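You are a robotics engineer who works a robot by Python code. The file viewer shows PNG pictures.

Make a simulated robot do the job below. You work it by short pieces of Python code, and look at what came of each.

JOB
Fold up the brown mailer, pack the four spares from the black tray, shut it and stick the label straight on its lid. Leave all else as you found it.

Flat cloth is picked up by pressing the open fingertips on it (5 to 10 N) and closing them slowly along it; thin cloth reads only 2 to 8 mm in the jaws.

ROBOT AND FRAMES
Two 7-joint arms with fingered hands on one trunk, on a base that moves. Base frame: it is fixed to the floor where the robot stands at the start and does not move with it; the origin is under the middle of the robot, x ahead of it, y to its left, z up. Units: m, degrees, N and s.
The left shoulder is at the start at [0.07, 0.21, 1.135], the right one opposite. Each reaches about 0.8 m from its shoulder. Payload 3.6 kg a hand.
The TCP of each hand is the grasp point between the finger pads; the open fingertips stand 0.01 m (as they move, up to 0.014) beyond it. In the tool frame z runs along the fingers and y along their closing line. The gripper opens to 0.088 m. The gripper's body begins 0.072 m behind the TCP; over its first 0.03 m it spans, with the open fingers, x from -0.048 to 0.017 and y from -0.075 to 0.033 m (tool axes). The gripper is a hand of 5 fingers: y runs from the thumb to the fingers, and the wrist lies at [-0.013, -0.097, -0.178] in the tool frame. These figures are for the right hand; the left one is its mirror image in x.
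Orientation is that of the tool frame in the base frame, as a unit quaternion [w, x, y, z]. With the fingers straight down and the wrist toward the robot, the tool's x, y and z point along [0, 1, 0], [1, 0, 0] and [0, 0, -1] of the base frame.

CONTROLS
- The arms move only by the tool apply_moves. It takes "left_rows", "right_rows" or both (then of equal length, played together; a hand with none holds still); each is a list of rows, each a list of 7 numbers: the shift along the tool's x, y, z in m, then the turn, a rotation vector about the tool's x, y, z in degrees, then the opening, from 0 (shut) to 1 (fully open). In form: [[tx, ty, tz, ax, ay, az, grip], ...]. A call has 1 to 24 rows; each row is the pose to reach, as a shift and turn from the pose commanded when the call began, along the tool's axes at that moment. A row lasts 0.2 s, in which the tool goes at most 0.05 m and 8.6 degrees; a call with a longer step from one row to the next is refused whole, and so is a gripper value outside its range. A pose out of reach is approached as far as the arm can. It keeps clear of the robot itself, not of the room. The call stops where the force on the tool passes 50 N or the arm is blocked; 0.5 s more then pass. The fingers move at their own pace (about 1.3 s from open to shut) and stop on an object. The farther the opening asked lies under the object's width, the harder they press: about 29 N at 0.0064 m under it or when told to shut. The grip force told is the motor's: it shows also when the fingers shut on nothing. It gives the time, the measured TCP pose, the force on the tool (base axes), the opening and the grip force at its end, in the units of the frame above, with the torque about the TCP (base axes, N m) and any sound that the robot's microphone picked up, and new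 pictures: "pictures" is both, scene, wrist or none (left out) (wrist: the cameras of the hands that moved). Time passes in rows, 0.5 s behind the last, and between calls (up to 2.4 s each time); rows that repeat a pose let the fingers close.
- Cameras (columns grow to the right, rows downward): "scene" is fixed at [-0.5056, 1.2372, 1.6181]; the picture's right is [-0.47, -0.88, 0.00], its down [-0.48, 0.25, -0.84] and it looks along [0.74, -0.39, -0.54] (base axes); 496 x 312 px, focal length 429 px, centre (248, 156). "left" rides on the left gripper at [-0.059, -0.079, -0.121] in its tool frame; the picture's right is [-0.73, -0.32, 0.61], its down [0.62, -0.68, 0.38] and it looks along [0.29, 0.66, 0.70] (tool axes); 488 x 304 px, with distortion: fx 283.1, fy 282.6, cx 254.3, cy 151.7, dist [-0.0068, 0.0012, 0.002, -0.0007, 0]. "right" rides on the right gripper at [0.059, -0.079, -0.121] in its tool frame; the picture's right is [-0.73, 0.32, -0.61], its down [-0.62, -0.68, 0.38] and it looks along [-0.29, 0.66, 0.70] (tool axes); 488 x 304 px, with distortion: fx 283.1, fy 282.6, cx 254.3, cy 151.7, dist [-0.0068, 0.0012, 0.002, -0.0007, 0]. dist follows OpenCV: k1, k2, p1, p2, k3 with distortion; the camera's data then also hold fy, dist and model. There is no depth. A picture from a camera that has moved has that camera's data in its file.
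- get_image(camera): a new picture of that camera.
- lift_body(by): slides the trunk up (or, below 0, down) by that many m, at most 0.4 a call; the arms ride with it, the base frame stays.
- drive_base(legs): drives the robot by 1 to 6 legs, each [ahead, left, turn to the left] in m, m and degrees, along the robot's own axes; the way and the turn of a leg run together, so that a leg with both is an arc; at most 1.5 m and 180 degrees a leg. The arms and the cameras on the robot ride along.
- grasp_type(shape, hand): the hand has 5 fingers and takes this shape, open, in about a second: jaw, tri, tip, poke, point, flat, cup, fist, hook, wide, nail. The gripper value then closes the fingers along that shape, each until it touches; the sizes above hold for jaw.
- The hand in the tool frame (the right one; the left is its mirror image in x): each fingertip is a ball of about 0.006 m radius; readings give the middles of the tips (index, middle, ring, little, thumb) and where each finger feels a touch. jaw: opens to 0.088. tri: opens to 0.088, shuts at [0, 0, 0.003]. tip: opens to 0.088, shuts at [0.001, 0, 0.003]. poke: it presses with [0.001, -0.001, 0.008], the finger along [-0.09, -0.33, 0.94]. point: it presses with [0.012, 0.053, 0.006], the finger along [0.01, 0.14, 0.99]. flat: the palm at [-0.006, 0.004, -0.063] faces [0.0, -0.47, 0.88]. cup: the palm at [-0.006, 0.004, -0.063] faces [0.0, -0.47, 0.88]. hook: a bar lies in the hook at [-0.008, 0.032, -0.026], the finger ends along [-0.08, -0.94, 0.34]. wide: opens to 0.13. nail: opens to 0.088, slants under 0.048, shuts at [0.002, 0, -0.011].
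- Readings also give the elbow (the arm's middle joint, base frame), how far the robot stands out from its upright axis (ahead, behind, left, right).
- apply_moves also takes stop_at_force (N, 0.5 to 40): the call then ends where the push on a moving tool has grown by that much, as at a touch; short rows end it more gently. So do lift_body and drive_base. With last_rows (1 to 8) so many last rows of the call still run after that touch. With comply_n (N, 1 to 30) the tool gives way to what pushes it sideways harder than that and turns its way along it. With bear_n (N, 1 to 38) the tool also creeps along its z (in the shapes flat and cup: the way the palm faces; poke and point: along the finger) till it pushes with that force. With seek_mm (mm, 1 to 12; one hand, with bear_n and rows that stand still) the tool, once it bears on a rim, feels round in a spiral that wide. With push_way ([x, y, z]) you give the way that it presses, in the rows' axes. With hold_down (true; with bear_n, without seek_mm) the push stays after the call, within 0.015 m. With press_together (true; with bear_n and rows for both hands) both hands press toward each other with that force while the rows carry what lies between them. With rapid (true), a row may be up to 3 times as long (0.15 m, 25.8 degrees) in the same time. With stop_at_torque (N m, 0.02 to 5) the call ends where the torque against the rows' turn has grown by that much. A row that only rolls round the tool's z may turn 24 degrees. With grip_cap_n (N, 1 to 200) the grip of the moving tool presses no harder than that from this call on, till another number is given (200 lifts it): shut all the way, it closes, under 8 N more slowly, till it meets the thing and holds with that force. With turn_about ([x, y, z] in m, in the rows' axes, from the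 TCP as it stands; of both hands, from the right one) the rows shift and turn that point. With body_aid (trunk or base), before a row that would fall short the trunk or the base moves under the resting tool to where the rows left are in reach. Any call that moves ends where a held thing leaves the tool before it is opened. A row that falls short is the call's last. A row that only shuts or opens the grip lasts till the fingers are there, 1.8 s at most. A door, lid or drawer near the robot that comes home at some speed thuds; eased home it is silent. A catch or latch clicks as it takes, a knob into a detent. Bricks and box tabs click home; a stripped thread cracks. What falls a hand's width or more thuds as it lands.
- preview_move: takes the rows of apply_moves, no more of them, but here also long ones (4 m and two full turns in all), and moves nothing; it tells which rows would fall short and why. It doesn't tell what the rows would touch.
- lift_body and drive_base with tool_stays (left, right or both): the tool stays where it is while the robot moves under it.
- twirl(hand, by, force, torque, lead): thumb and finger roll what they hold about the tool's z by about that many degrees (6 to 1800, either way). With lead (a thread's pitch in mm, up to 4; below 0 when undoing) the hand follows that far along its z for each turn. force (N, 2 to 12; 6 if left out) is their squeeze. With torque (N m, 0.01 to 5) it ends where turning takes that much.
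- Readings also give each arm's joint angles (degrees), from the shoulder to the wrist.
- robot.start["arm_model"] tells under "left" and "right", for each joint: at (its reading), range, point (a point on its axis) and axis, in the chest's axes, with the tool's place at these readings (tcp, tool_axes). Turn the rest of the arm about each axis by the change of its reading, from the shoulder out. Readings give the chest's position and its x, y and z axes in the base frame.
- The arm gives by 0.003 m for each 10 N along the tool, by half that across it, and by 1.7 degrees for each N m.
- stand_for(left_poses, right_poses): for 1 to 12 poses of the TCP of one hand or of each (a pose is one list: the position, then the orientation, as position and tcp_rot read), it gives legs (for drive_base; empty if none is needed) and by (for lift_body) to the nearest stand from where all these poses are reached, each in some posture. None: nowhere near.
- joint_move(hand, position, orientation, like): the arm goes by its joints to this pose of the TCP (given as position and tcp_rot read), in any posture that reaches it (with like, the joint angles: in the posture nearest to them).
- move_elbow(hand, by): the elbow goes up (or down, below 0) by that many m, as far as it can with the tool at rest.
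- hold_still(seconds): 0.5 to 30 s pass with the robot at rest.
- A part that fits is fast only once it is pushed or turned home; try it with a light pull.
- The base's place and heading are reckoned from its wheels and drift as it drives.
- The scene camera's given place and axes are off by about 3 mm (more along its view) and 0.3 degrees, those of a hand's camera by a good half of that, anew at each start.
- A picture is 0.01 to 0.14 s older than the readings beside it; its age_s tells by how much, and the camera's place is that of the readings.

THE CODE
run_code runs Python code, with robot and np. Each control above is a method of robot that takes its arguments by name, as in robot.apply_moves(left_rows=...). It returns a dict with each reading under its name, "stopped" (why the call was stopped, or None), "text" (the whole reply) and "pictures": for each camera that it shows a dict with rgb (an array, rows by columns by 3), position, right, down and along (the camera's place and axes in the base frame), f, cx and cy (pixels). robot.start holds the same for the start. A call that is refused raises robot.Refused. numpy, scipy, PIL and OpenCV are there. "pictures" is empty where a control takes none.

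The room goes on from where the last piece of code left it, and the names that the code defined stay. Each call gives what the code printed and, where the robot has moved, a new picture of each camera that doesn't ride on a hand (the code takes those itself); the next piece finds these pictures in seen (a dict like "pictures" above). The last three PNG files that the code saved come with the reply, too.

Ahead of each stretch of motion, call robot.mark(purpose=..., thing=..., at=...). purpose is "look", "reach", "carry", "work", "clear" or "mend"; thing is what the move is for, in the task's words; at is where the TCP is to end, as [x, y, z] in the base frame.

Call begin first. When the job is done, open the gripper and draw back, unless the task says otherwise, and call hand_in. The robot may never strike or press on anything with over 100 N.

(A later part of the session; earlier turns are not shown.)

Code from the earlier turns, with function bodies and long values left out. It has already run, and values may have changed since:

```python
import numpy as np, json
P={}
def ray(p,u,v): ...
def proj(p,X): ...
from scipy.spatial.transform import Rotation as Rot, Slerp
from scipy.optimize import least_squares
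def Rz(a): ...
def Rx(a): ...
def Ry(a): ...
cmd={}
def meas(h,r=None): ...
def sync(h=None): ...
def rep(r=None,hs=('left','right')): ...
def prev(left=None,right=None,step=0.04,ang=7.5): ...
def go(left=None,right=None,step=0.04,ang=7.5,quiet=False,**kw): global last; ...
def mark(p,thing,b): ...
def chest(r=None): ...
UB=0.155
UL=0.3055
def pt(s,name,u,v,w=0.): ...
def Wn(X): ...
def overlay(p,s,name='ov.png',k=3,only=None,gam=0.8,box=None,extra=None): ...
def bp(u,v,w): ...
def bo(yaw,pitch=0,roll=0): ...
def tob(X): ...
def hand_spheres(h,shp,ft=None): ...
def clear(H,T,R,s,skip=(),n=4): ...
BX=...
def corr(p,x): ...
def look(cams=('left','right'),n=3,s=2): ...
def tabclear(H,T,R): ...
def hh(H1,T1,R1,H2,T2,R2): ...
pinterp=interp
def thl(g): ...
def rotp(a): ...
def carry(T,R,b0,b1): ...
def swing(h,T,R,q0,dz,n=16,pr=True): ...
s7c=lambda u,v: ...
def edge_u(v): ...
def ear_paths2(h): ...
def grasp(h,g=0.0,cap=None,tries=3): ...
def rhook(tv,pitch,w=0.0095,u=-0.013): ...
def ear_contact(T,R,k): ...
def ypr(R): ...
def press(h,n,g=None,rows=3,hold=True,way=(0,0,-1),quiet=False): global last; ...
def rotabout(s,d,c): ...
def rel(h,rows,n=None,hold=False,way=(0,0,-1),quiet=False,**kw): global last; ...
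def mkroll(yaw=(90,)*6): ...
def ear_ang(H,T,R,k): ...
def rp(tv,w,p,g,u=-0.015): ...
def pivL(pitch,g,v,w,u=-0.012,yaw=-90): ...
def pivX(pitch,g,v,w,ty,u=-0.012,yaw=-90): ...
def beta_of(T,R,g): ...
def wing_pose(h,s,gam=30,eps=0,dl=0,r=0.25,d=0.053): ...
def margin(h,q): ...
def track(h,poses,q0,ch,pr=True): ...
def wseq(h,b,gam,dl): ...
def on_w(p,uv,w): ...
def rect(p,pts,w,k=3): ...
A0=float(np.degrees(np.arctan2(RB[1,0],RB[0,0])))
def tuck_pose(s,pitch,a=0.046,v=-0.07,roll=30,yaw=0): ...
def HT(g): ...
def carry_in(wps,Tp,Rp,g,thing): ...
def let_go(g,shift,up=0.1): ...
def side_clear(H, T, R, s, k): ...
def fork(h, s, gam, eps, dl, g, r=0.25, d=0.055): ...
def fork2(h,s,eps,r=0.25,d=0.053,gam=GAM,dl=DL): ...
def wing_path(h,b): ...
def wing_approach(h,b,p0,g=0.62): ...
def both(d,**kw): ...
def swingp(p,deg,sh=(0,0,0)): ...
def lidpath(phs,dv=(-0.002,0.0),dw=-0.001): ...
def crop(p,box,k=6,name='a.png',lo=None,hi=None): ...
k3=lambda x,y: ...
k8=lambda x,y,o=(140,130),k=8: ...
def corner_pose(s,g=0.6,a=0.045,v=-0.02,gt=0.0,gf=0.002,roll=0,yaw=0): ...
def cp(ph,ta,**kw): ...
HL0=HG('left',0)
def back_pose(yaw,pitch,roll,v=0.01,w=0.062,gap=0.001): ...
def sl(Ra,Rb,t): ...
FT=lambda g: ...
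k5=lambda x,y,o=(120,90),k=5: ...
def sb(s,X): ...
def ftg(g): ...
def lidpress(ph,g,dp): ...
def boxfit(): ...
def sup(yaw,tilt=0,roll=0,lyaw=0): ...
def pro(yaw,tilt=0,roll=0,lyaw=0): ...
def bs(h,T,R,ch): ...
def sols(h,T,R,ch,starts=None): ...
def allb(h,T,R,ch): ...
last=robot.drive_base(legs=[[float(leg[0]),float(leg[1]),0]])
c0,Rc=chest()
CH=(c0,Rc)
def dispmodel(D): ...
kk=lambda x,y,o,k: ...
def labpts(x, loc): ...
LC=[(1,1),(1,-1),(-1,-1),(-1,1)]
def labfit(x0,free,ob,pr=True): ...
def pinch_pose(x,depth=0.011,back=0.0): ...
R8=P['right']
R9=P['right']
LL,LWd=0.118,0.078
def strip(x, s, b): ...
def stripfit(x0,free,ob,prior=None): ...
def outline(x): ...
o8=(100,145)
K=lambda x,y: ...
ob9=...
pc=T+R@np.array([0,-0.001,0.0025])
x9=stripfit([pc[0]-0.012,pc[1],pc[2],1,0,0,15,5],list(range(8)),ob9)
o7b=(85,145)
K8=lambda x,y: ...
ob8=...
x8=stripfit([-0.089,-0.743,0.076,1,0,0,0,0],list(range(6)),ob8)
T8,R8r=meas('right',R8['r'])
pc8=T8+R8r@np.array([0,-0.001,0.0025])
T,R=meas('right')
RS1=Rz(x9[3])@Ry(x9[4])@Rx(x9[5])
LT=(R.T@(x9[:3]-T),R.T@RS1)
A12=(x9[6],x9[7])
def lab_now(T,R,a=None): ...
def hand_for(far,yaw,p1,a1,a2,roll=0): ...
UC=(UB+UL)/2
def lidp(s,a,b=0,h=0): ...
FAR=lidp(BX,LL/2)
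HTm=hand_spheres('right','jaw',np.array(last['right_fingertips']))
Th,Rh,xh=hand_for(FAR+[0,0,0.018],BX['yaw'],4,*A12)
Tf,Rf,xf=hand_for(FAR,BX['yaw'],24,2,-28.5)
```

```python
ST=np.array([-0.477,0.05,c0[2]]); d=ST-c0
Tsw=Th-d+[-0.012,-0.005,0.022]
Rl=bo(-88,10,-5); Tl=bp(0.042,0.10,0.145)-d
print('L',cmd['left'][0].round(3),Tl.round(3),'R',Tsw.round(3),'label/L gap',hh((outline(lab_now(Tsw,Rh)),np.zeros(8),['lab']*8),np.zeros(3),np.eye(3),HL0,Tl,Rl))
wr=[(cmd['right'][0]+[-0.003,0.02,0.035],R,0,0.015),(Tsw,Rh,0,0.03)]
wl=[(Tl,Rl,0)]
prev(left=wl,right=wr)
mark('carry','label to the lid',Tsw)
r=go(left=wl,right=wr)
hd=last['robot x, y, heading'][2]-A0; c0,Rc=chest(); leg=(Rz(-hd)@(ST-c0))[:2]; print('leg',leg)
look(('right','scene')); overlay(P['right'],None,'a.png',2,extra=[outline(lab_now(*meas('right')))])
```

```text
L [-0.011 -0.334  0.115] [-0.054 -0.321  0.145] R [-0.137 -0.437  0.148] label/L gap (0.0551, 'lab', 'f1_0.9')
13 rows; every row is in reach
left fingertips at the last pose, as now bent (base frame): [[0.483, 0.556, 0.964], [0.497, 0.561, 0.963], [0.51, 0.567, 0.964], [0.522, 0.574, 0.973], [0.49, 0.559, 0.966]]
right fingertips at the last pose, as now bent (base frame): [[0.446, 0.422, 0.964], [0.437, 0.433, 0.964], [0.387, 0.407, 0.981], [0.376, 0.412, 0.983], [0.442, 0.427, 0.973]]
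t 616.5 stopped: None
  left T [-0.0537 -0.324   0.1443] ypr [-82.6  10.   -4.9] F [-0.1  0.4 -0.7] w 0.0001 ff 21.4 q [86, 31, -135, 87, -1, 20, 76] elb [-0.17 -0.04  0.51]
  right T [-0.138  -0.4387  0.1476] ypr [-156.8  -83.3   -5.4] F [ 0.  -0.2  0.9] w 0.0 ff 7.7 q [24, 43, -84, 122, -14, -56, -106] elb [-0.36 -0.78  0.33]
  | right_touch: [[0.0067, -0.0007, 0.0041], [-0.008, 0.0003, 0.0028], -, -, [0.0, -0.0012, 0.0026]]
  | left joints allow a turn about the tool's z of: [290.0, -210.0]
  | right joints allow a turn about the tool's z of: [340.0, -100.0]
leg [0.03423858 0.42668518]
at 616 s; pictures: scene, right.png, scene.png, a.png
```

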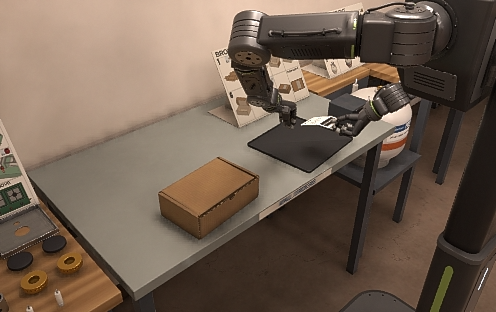

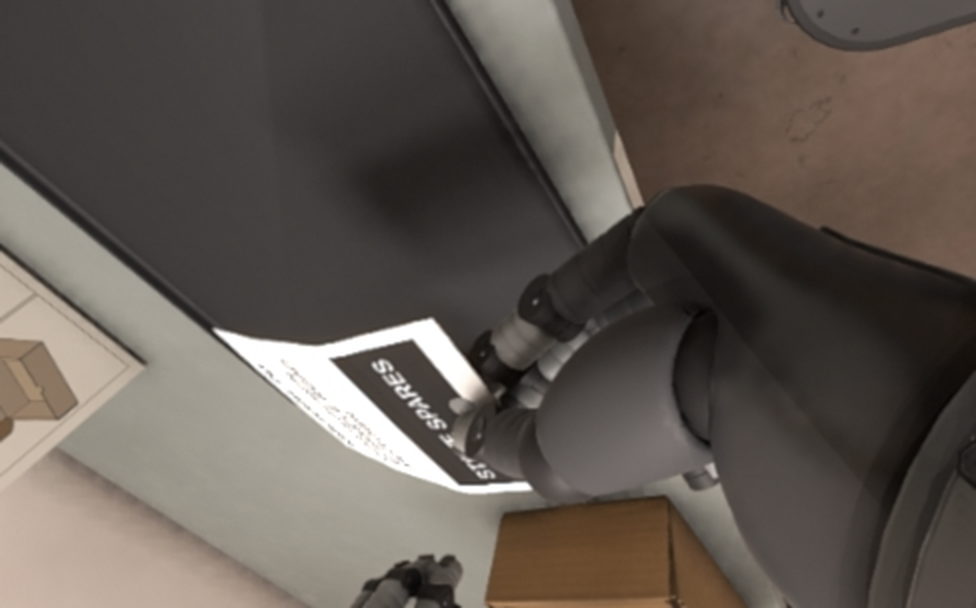

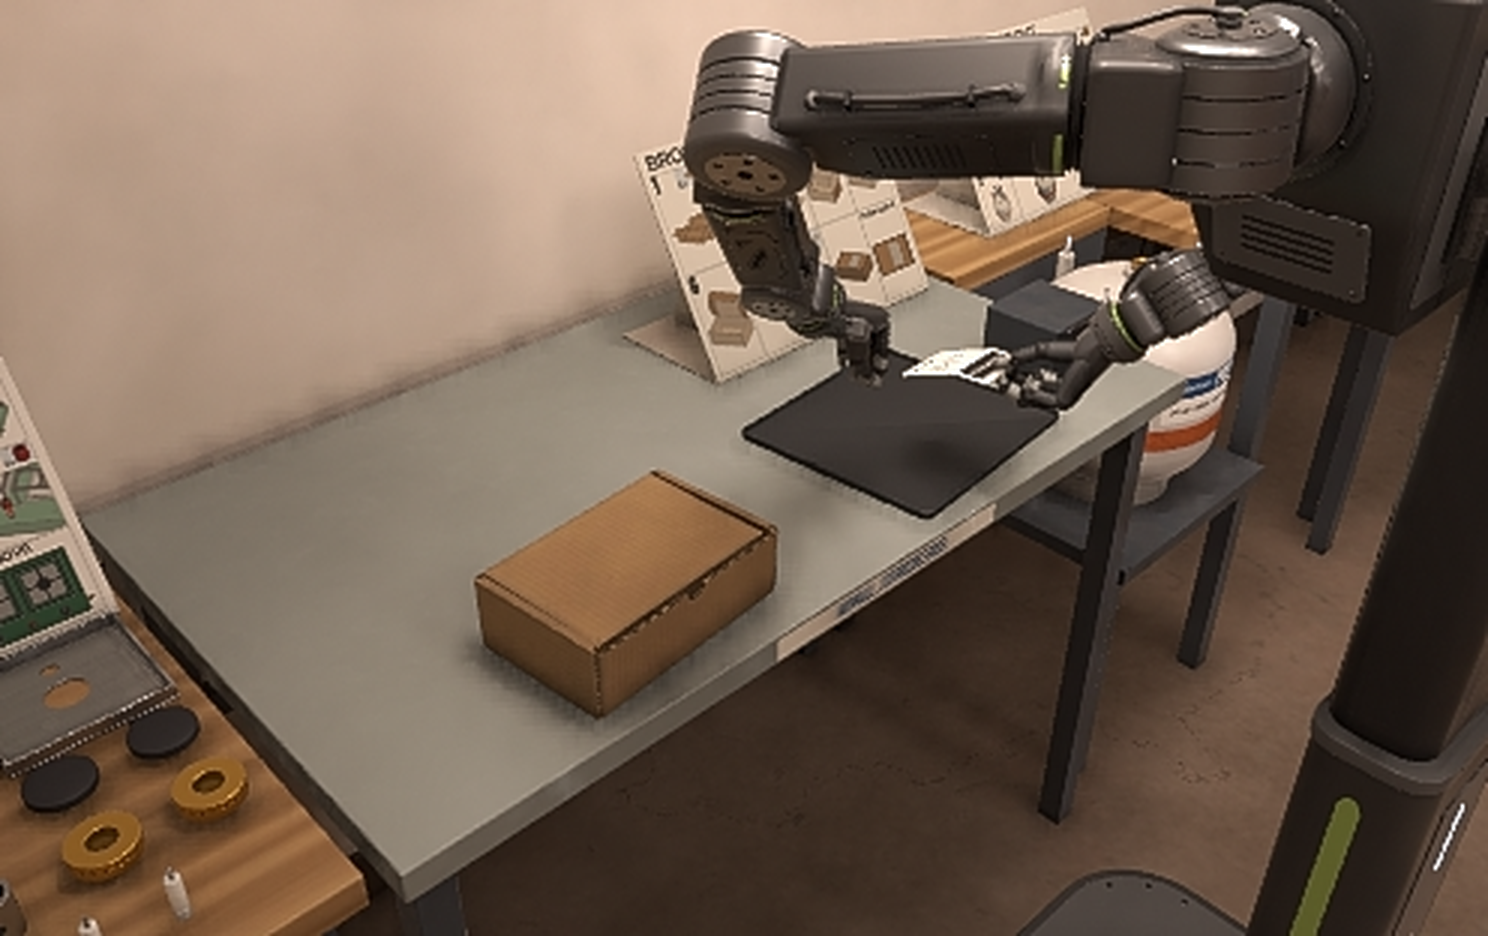

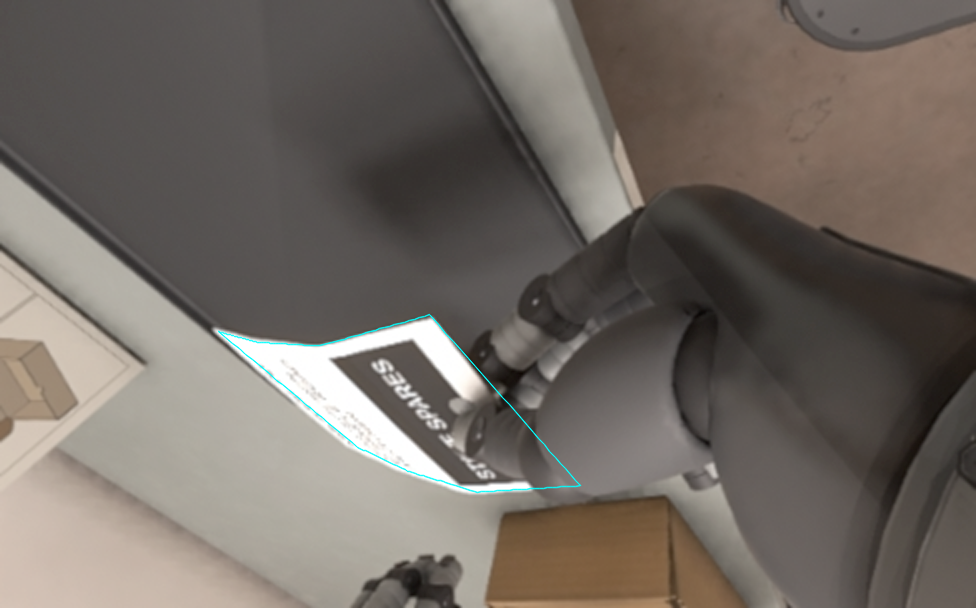

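```python
print(tabclear(HTm,*meas('right')),outline(lab_now(*meas('right')))[:,2].min())
mark('carry','label to the lid',Tsw+d)
last=robot.drive_base(legs=[[float(leg[0]),float(leg[1]),0]]); sync(); c0,Rc=chest(); CH=(c0,Rc); rep(); print(c0,last['robot x, y, heading'])
look(('right','left','scene')); RA,LA,SA=P['right'],P['left'],P['scene']
ex=[outline(lab_now(*meas('right')))]
overlay(RA,None,'a.png',3,gam=0.9); overlay(LA,None,'b.png',3,gam=0.9); overlay(SA,BX,'c.png',8,box=(140,130,290,250),only=('lid','front','oL'),extra=ex)
```

```text
(0.1151, 'f1_0.5') 0.11831711102647034
t 619.7 stopped: None
  left T [-0.0075  0.1014  0.144 ] ypr [-83.  10.  -5.] F [-0.9  0.6  0.7] w 0.0001 ff 22.7 q [86, 31, -135, 87, -1, 20, 76] elb [-0.12  0.39  0.51]
  right T [-0.0937 -0.0146  0.1468] ypr [-157.   -83.1   -5.4] F [-0.5  1.1  0.5] w 0.0 ff 8.0 q [24, 43, -84, 122, -14, -57, -106] elb [-0.32 -0.36  0.33]
  | right_touch: [[0.0069, -0.0024, 0.003], [-0.008, 0.0004, 0.0021], -, -, [0.0002, -0.0026, 0.0033]]
[-0.47439082  0.05249093  0.5498    ] [-0.0271, 0.7995, 14.8]
at 620 s; pictures: scene, a.png, b.png, c.png
```

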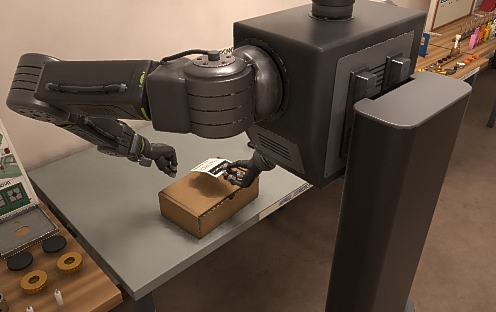

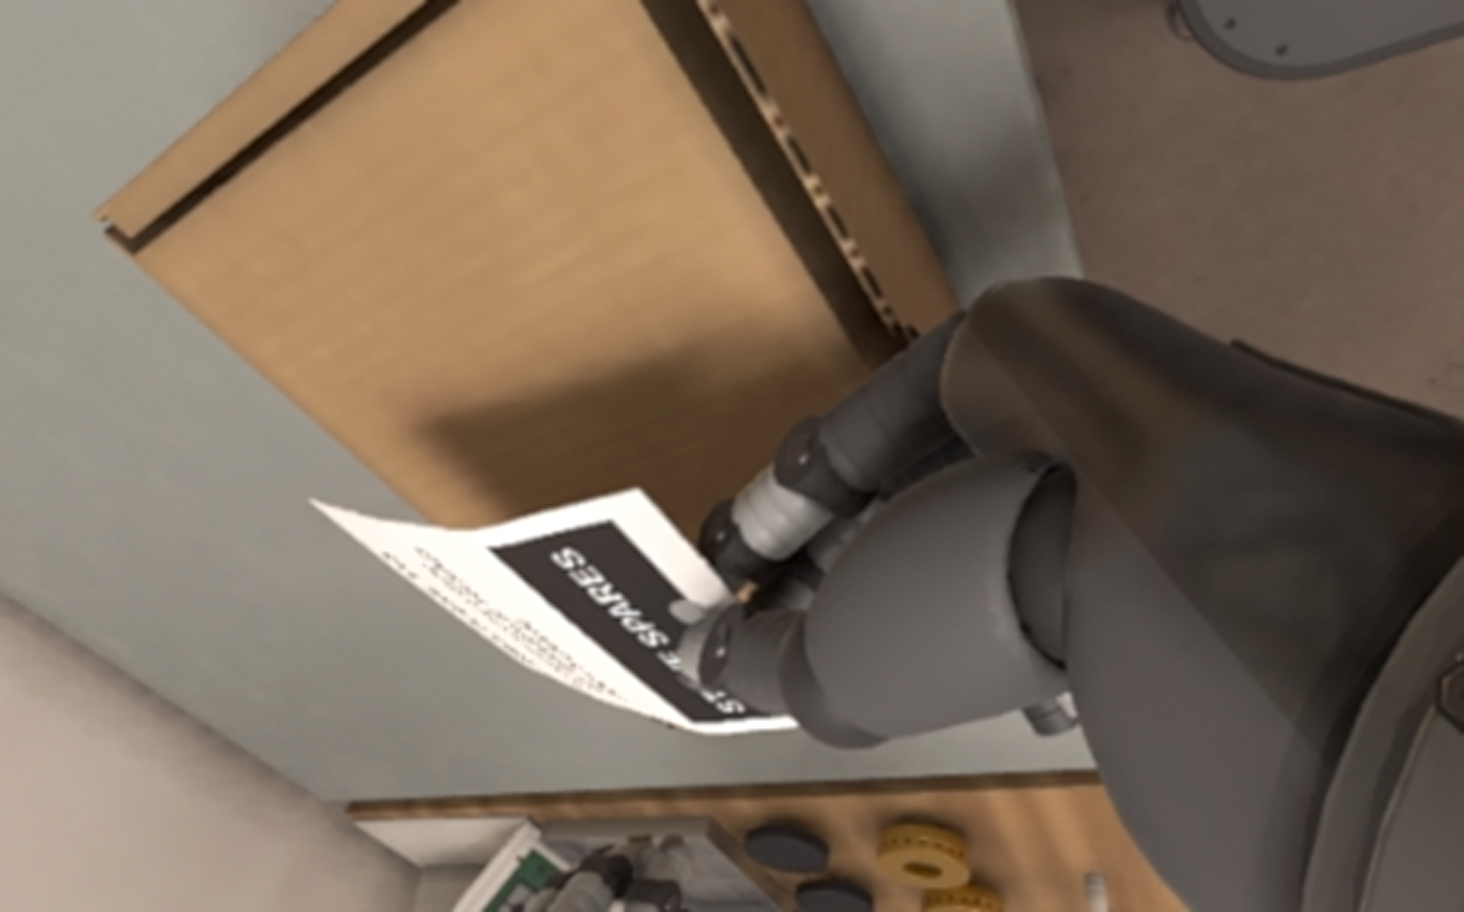

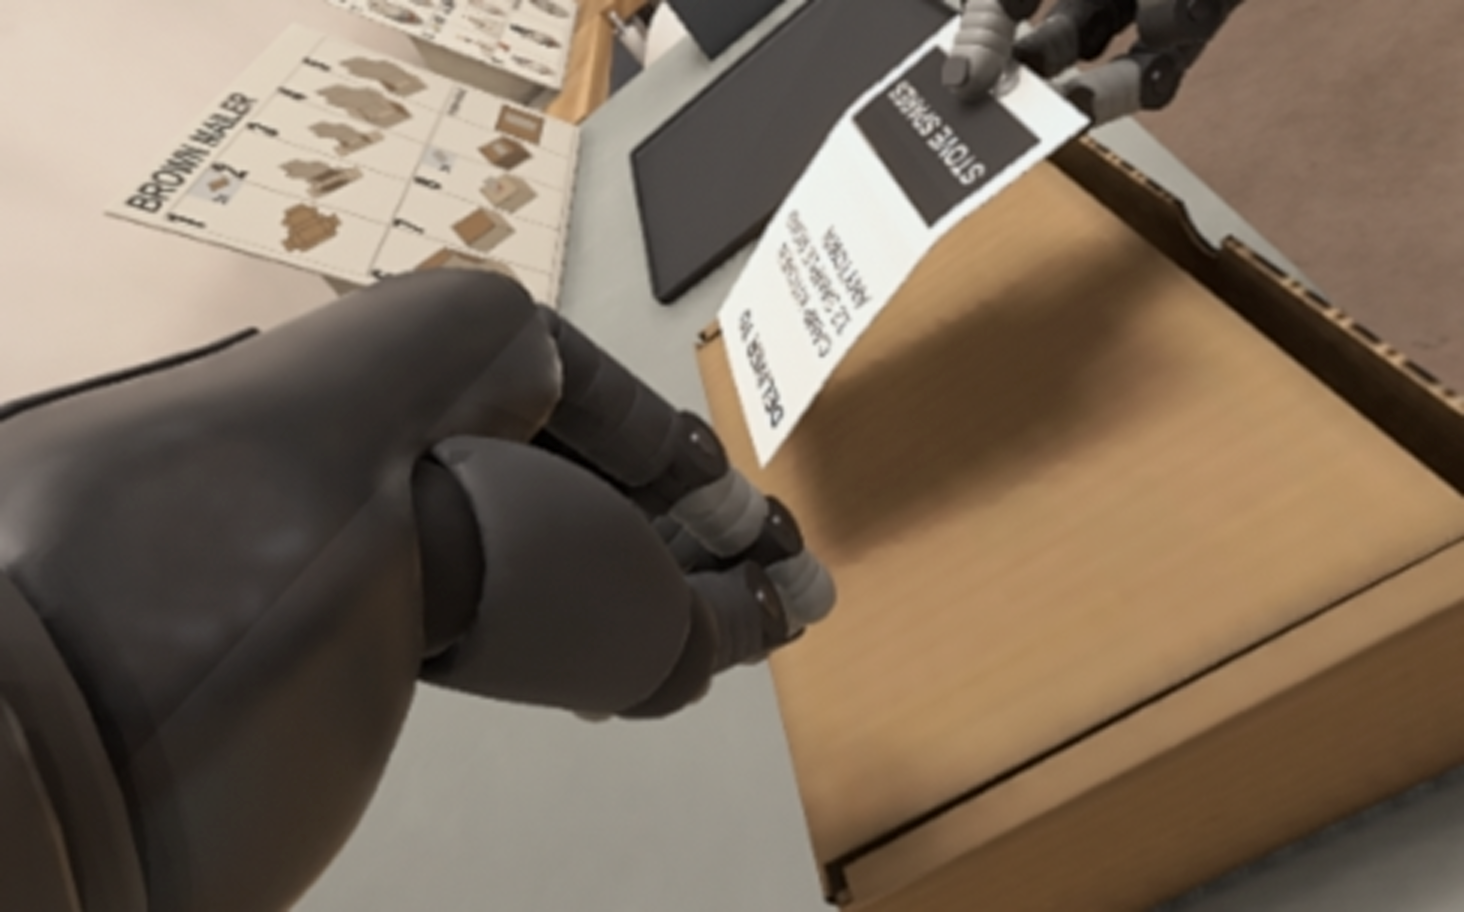

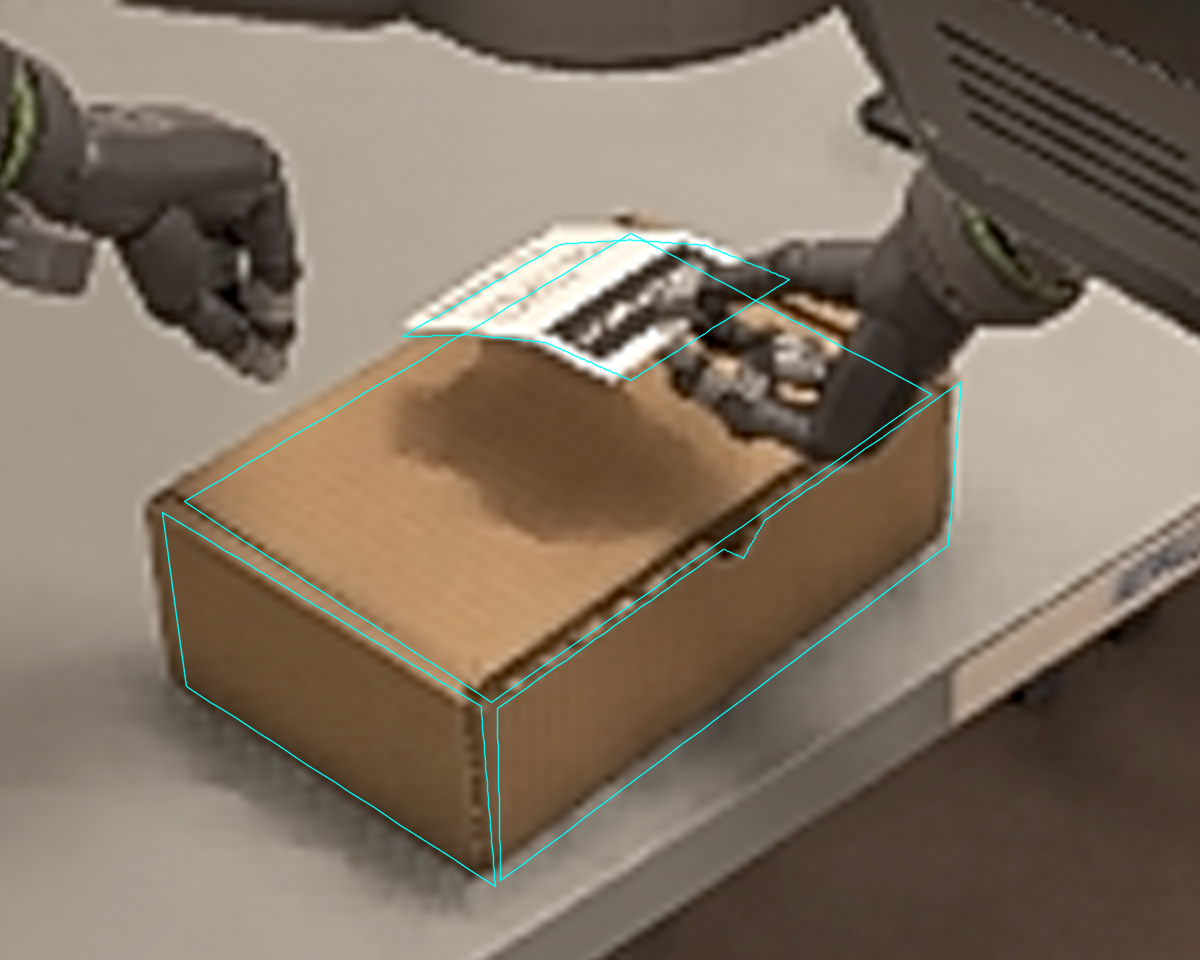

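```python
crop(LA,(220,0,380,170),7,'a.png',0,255); crop(RA,(90,145,280,260),7,'b.png',0,255); crop(LA,(230,140,488,304),5,'c.png',0,200)
```

```text
at 620 s; pictures: a.png, b.png, c.png
```

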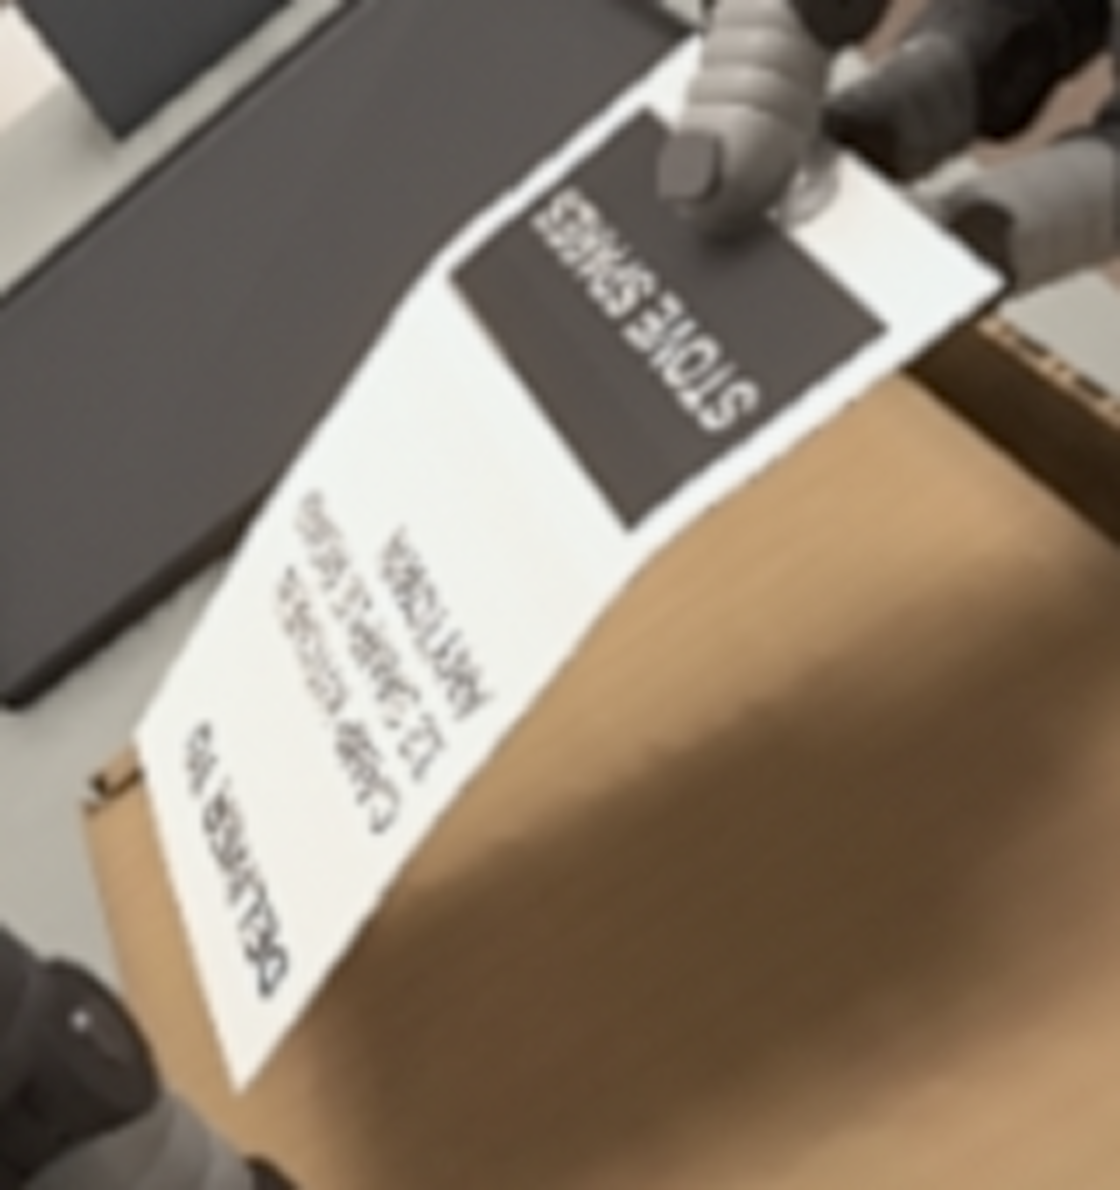

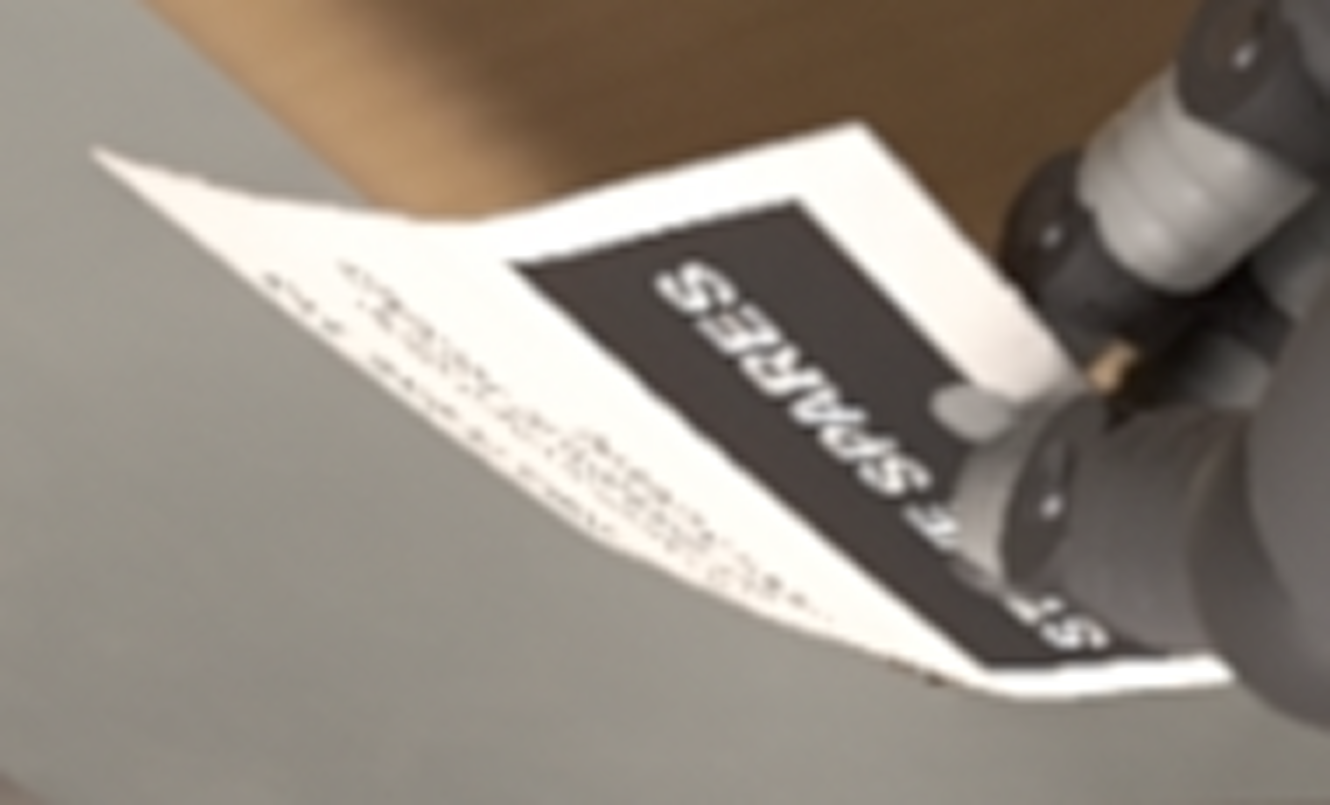

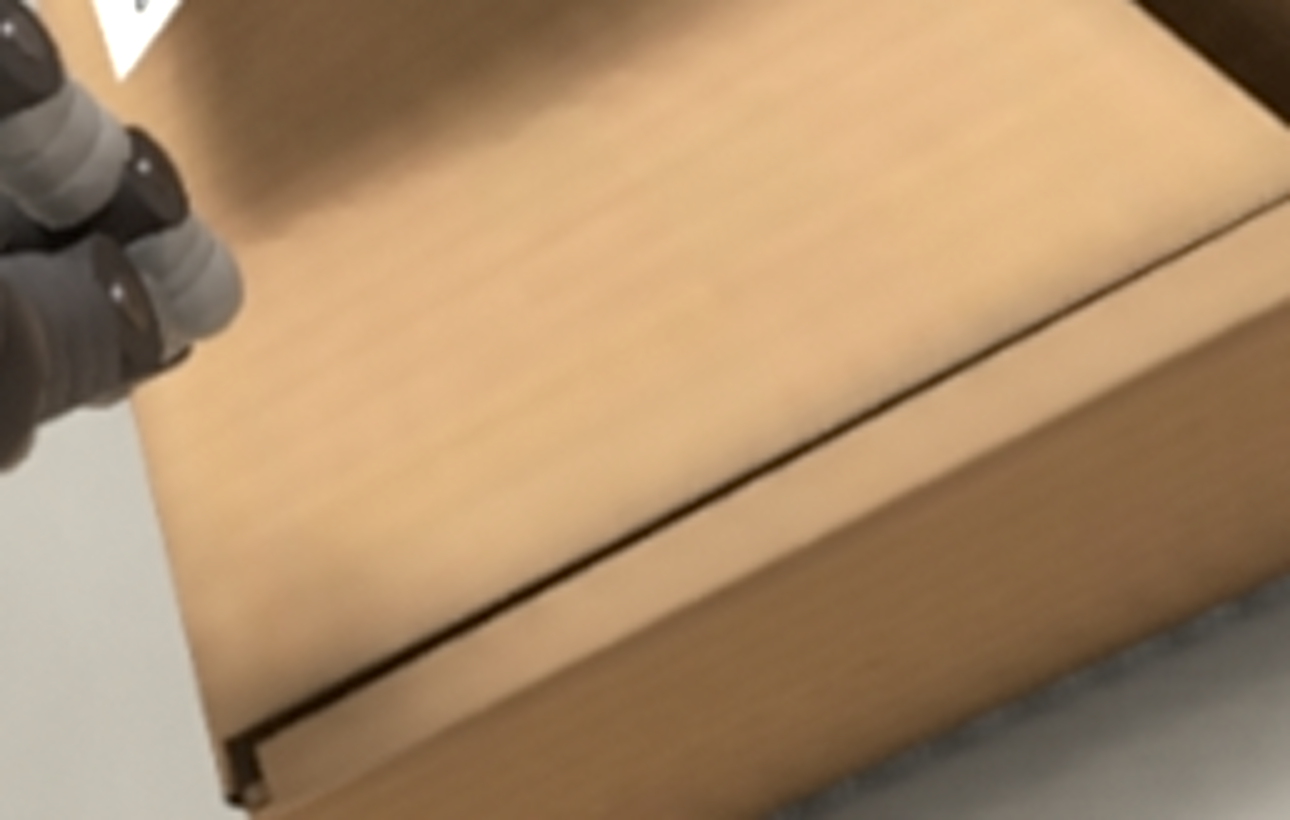

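```python
def lineres(p,uv,X):
    if len(X)==1: return list(proj(p,Wn(X))[0]-uv)
    oo,d=ray(p,*uv); A,B=Wn(X); nn=np.cross(A-oo,B-oo); return [d@nn/np.linalg.norm(nn)*p['f']]
def lidrect(y,a,b): return np.array(y[:3])+Rz(y[3])@Ry(y[4])@Rx(y[7])@np.array([a*y[5],b*y[6],0])
def joint(x0,y0,obl,obd,pr=True):
    sx=np.array([.001]*3+[1]*5); sy=np.array([.001]*3+[1,1,.001,.001,1])
    def un(z): return z[:8]*sx,z[8:16]*sy,z[16:22]
    def f(z):
        x,y,c=un(z); e=[]; cams={}
        def cam(p):
            if p['cam']!='left': return p
            if id(p) not in cams: cams[id(p)]=corr(p,c)
            return cams[id(p)]
        for o in obl: e+=lineres(cam(o[0]),o[1],np.array([strip(x,*q) for q in o[2:]]))
        for o in obd: e+=lineres(cam(o[0]),o[1],np.array([lidrect(y,*q) for q in o[2:]]))
        e+=list(c[:3]/4)+list(c[3:]/0.4)+[(y[6]-0.111)/0.0007,(y[5]-0.077)/0.0015,y[7]/0.5,(y[4]+2.3)/1.0]
        return np.array(e)
    r=least_squares(f,np.concatenate([np.array(x0)/sx,np.array(y0)/sy,np.zeros(6)])); x,y,c=un(r.x)
    if pr: print('label',x.round(4).tolist(),'\nlid',y.round(4).tolist(),'\ncam',c.round(2),'\nres',r.fun.round(1))
    return x,y,c
def inlid(y,X): return (np.array(X)-y[:3])@(Rz(y[3])@Ry(y[4])@Rx(y[7]))
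Ka=lambda x,y:kk(x,y,(220,0),7); Kb=lambda x,y:kk(x,y,(90,145),7); Kc=lambda x,y:kk(x,y,(230,140),5)
obl=[(LA,Ka(1008,283),(0,1)),(LA,Ka(240,1098),(1,1)),(LA,Ka(131,735),(1,-1)),(LA,Ka(690,38),(0,-1),(1/3,-1)),(LA,Ka(500,200),(0,-1),(1/3,-1)),(LA,Ka(850,152),(0,-1),(0,1)),(LA,Ka(720,503),(0,1),(1/3,1)),(LA,Ka(570,660),(1/3,1),(2/3,1)),(LA,Ka(470,780),(1/3,1),(2/3,1)),(LA,Ka(340,390),(1/3,-1),(2/3,-1)),
(LA,Ka(888,327),(0.081,0.86)),(LA,Ka(648,104),(0.081,-0.85)),(LA,Ka(448,275),(0.345,-0.85)),(LA,Ka(630,535),(0.345,0.86)),
(RA,Kb(862,121),(0,-1)),(RA,Kb(88,148),(1,-1)),(RA,Kb(1040,315),(0,-1),(0,1)),(RA,Kb(540,204),(0,-1),(1/3,-1)),(RA,Kb(1225,679),(0,1),(1/3,1)),(RA,Kb(1060,698),(0,1),(1/3,1)),(RA,Kb(400,215),(1/3,-1),(2/3,-1)),(RA,Kb(570,524),(1,-1),(1,1)),(RA,Kb(820,641),(1/3,1),(2/3,1)),(RA,Kb(798,196),(0.081,-0.85)),(RA,Kb(506,263),(0.345,-0.85)),(RA,Kb(985,670),(0.345,0.86))]
obd=[(RA,k3(133,256),(1,-1)),(RA,k3(463,1),(1,-1),(-1,-1)),(RA,k3(300,128),(1,-1),(-1,-1)),(RA,Kb(370,205),(1,-1),(1,1)),(RA,Kb(142,2),(1,-1),(1,1)),(RA,k3(640,2),(-1,-1),(-1,1)),(RA,k3(866,373),(-1,-1),(-1,1)),
(LA,Ka(82,815),(1,-1)),(LA,Kc(132,405),(1,-1),(1,1)),(LA,Kc(217,742),(1,1)),(LA,Kc(700,497),(1,1),(-1,1)),(LA,Kc(1285,194),(1,1),(-1,1)),(LA,Ka(900,374),(-1,-1),(-1,1)),(LA,Kc(1130,2),(-1,-1),(-1,1)),(LA,Kc(1287,128),(-1,-1),(-1,1))]
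T,R=meas('right')
xA,yA,cA=joint(lab_now(T,R),list(lidp(BX,0))+[5.4,-2.3,0.077,0.111,0],obl,obd)
print('before',lab_now(T,R).round(4).tolist()); print(inlid(yA,outline(xA)).round(4))
overlay(corr(LA,cA),None,'a.png',3,extra=[outline(xA),np.array([lidrect(yA,*q) for q in LC])]); overlay(RA,None,'b.png',3,extra=[outline(xA),np.array([lidrect(yA,*q) for q in LC])])
```

```text
label [-0.1016, -0.0105, 0.1504, 3.5405, 2.7091, -2.9294, 16.2423, 6.458] 
lid [-0.0362, 0.0033, 0.0785, 5.0855, -1.6848, 0.0765, 0.1119, 0.1721] 
cam [-2.08  1.74 -6.04 -0.26  0.28 -0.04] 
res [ 0.6 -0.9 -0.5  1.1  0.   0.6 -0.1  0.1  0.3 -0.1 -0.5 -0.4  0.2  1.
 -0.4  0.3 -0.4 -0.7  1.  -0.6  0.4 -0.1 -0.3 -0.7 -0.1  0.5 -0.2  0.4
 -0.6  0.3  0.6 -0.4  1.   0.4 -0.4  0.6 -1.1 -0.4 -0.5  0.9 -0.2 -0.
  0.3  0.2 -0.2  0.7  0.6  0.5  0.6 -0.3 -0.   0.5  0.1  0.4 -0.2 -0.5
 -0.5  0.4 -1.5 -0.6  0.7 -0.1  1.3 -0.3  0.3  0.6]
before [-0.1051, -0.0118, 0.1502, 5.3144, 3.958, 0.1255, 15.97, 5.4455]
[[-0.0651 -0.0466  0.076 ]
 [-0.0259 -0.0477  0.073 ]
 [ 0.0109 -0.0493  0.0592]
 [ 0.0459 -0.0511  0.0413]
 [ 0.0477  0.0268  0.037 ]
 [ 0.0127  0.0285  0.0549]
 [-0.0241  0.0301  0.0687]
 [-0.0633  0.0312  0.0718]]
at 620 s; pictures: a.png, b.png
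```

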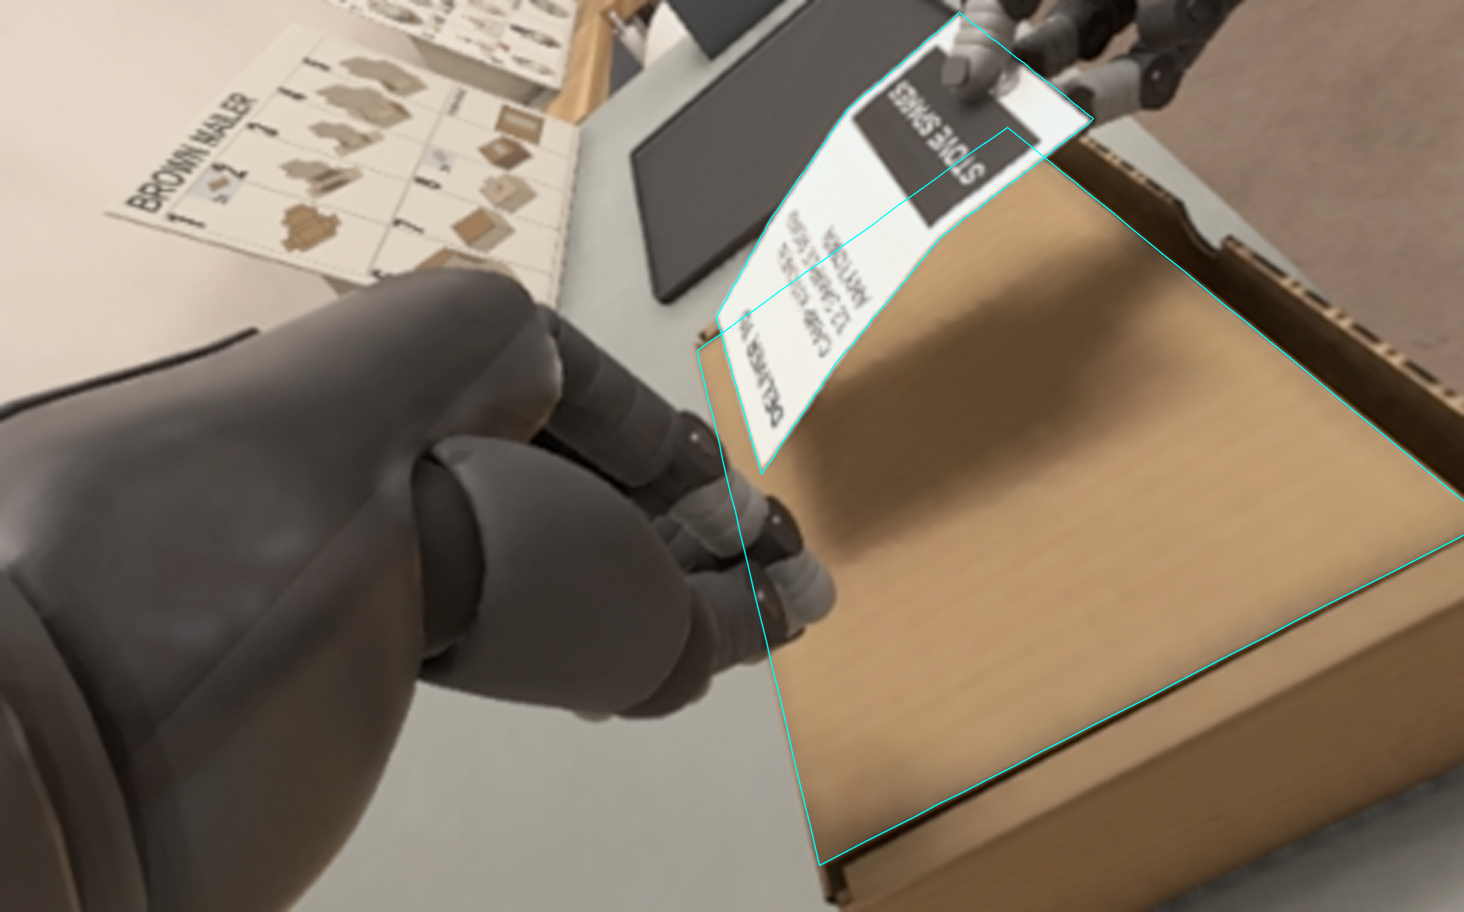

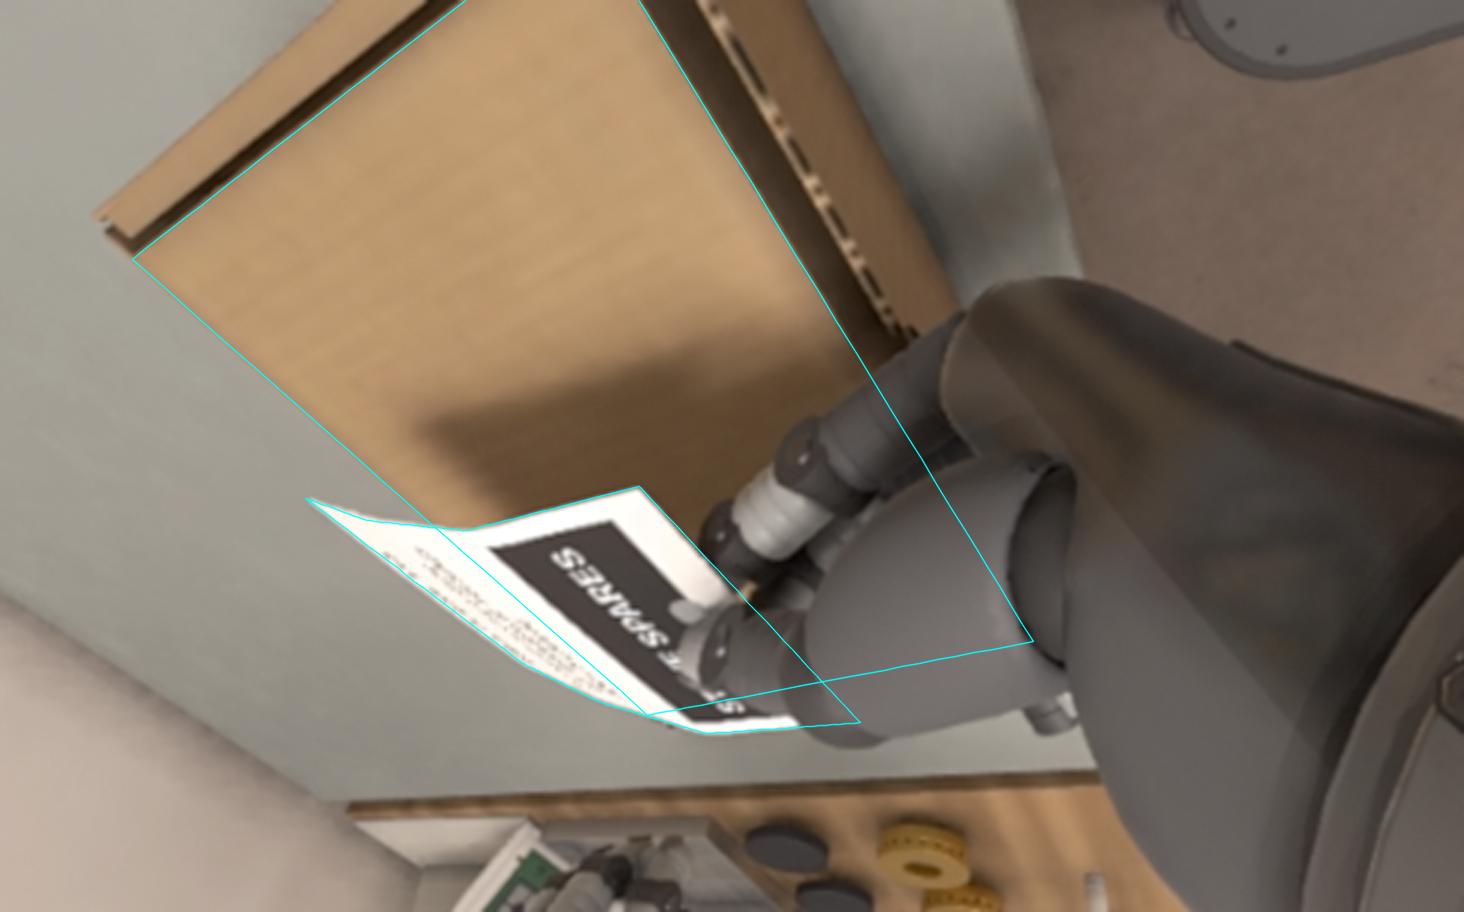

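```python
def setLT(x):
    global LT,A12
    T,R=meas('right'); LT=(R.T@(x[:3]-T),R.T@(Rz(x[3])@Ry(x[4])@Rx(x[5]))); A12=(x[6],x[7])
setLT(xA); Y=yA.copy()
def lidat(a,b=0,h=0): return np.array(Y[:3])+Rz(Y[3])@Ry(Y[4])@np.array([a,b,h])
BX.update(u=Y[0]-0.002,v=Y[1],yaw=Y[3],w=-0.002,lid=91.6)
print(lidp(BX,0),lidat(0))
Th,Rh,xh=hand_for(lidat(LL/2,0,0.005),Y[3],8,15.6,6.2)
print(Th.round(4),clear(HTm,Th,Rh,BX,n=2))
offR=cmd['right'][0]-meas('right')[0]
Rl=bo(-88,10,-5); Tl=lidat(0.04,0.072,0.04)
print('L to label',hh((np.array([strip(xh,s,b) for s in np.linspace(0,1,13) for b in (-1,0,1)]),np.zeros(39),['lab']*39),np.zeros(3),np.eye(3),HL0,Tl,Rl))
mark('carry','label: its far edge over its place on the lid',Th)
go(right=[(Th,Rh,0,0.008)],left=[(Tl,Rl,0)])
look(('right','left','scene')); RB2,LB2=P['right'],P['left']
ex=[outline(lab_now(*meas('right'),a=(15.6,6.2))),np.array([lidrect(Y,*q) for q in LC])]
overlay(RB2,None,'a.png',3,gam=0.9,extra=ex); overlay(corr(LB2,cA),None,'b.png',3,gam=0.9,extra=ex)
```

```text
[-0.03624914  0.00347451  0.07916156] [-0.03619193  0.00330161  0.07847378]
[-0.0787 -0.0049  0.1214] [(0.0145, 'front', 'f1_0.4', [-0.177, -0.006, -0.0]), (0.0153, 'lid', 'f1_0.5', [0.307, -0.003, -0.025])]
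L to label (0.025, 'lab', 'f0_1.0')
t 621.1 stopped: None
  left T [-0.0028  0.0785  0.1195] ypr [-83.  10.  -5.] F [-0.5  0.  -0.2] w 0.0001 ff 22.3 q [82, 26, -132, 81, 0, 20, 76] elb [-0.12  0.37  0.49]
  right T [-0.0793 -0.0046  0.1227] ypr [-156.1  -79.    -9.8] F [-0.3 -0.5 -0.7] w 0.0 ff 8.1 q [27, 41, -84, 116, -4, -51, -108] elb [-0.3  -0.35  0.33]
  | right_touch: [[0.0071, -0.0021, 0.0024], [-0.0079, 0.0002, 0.0019], -, -, [0.0, -0.0015, 0.002]]
  | left joints allow a turn about the tool's z of: [80.0, -210.0]
  | right joints allow a turn about the tool's z of: [330.0, -100.0]
at 621 s; pictures: scene, scene.png, a.png, b.png
```

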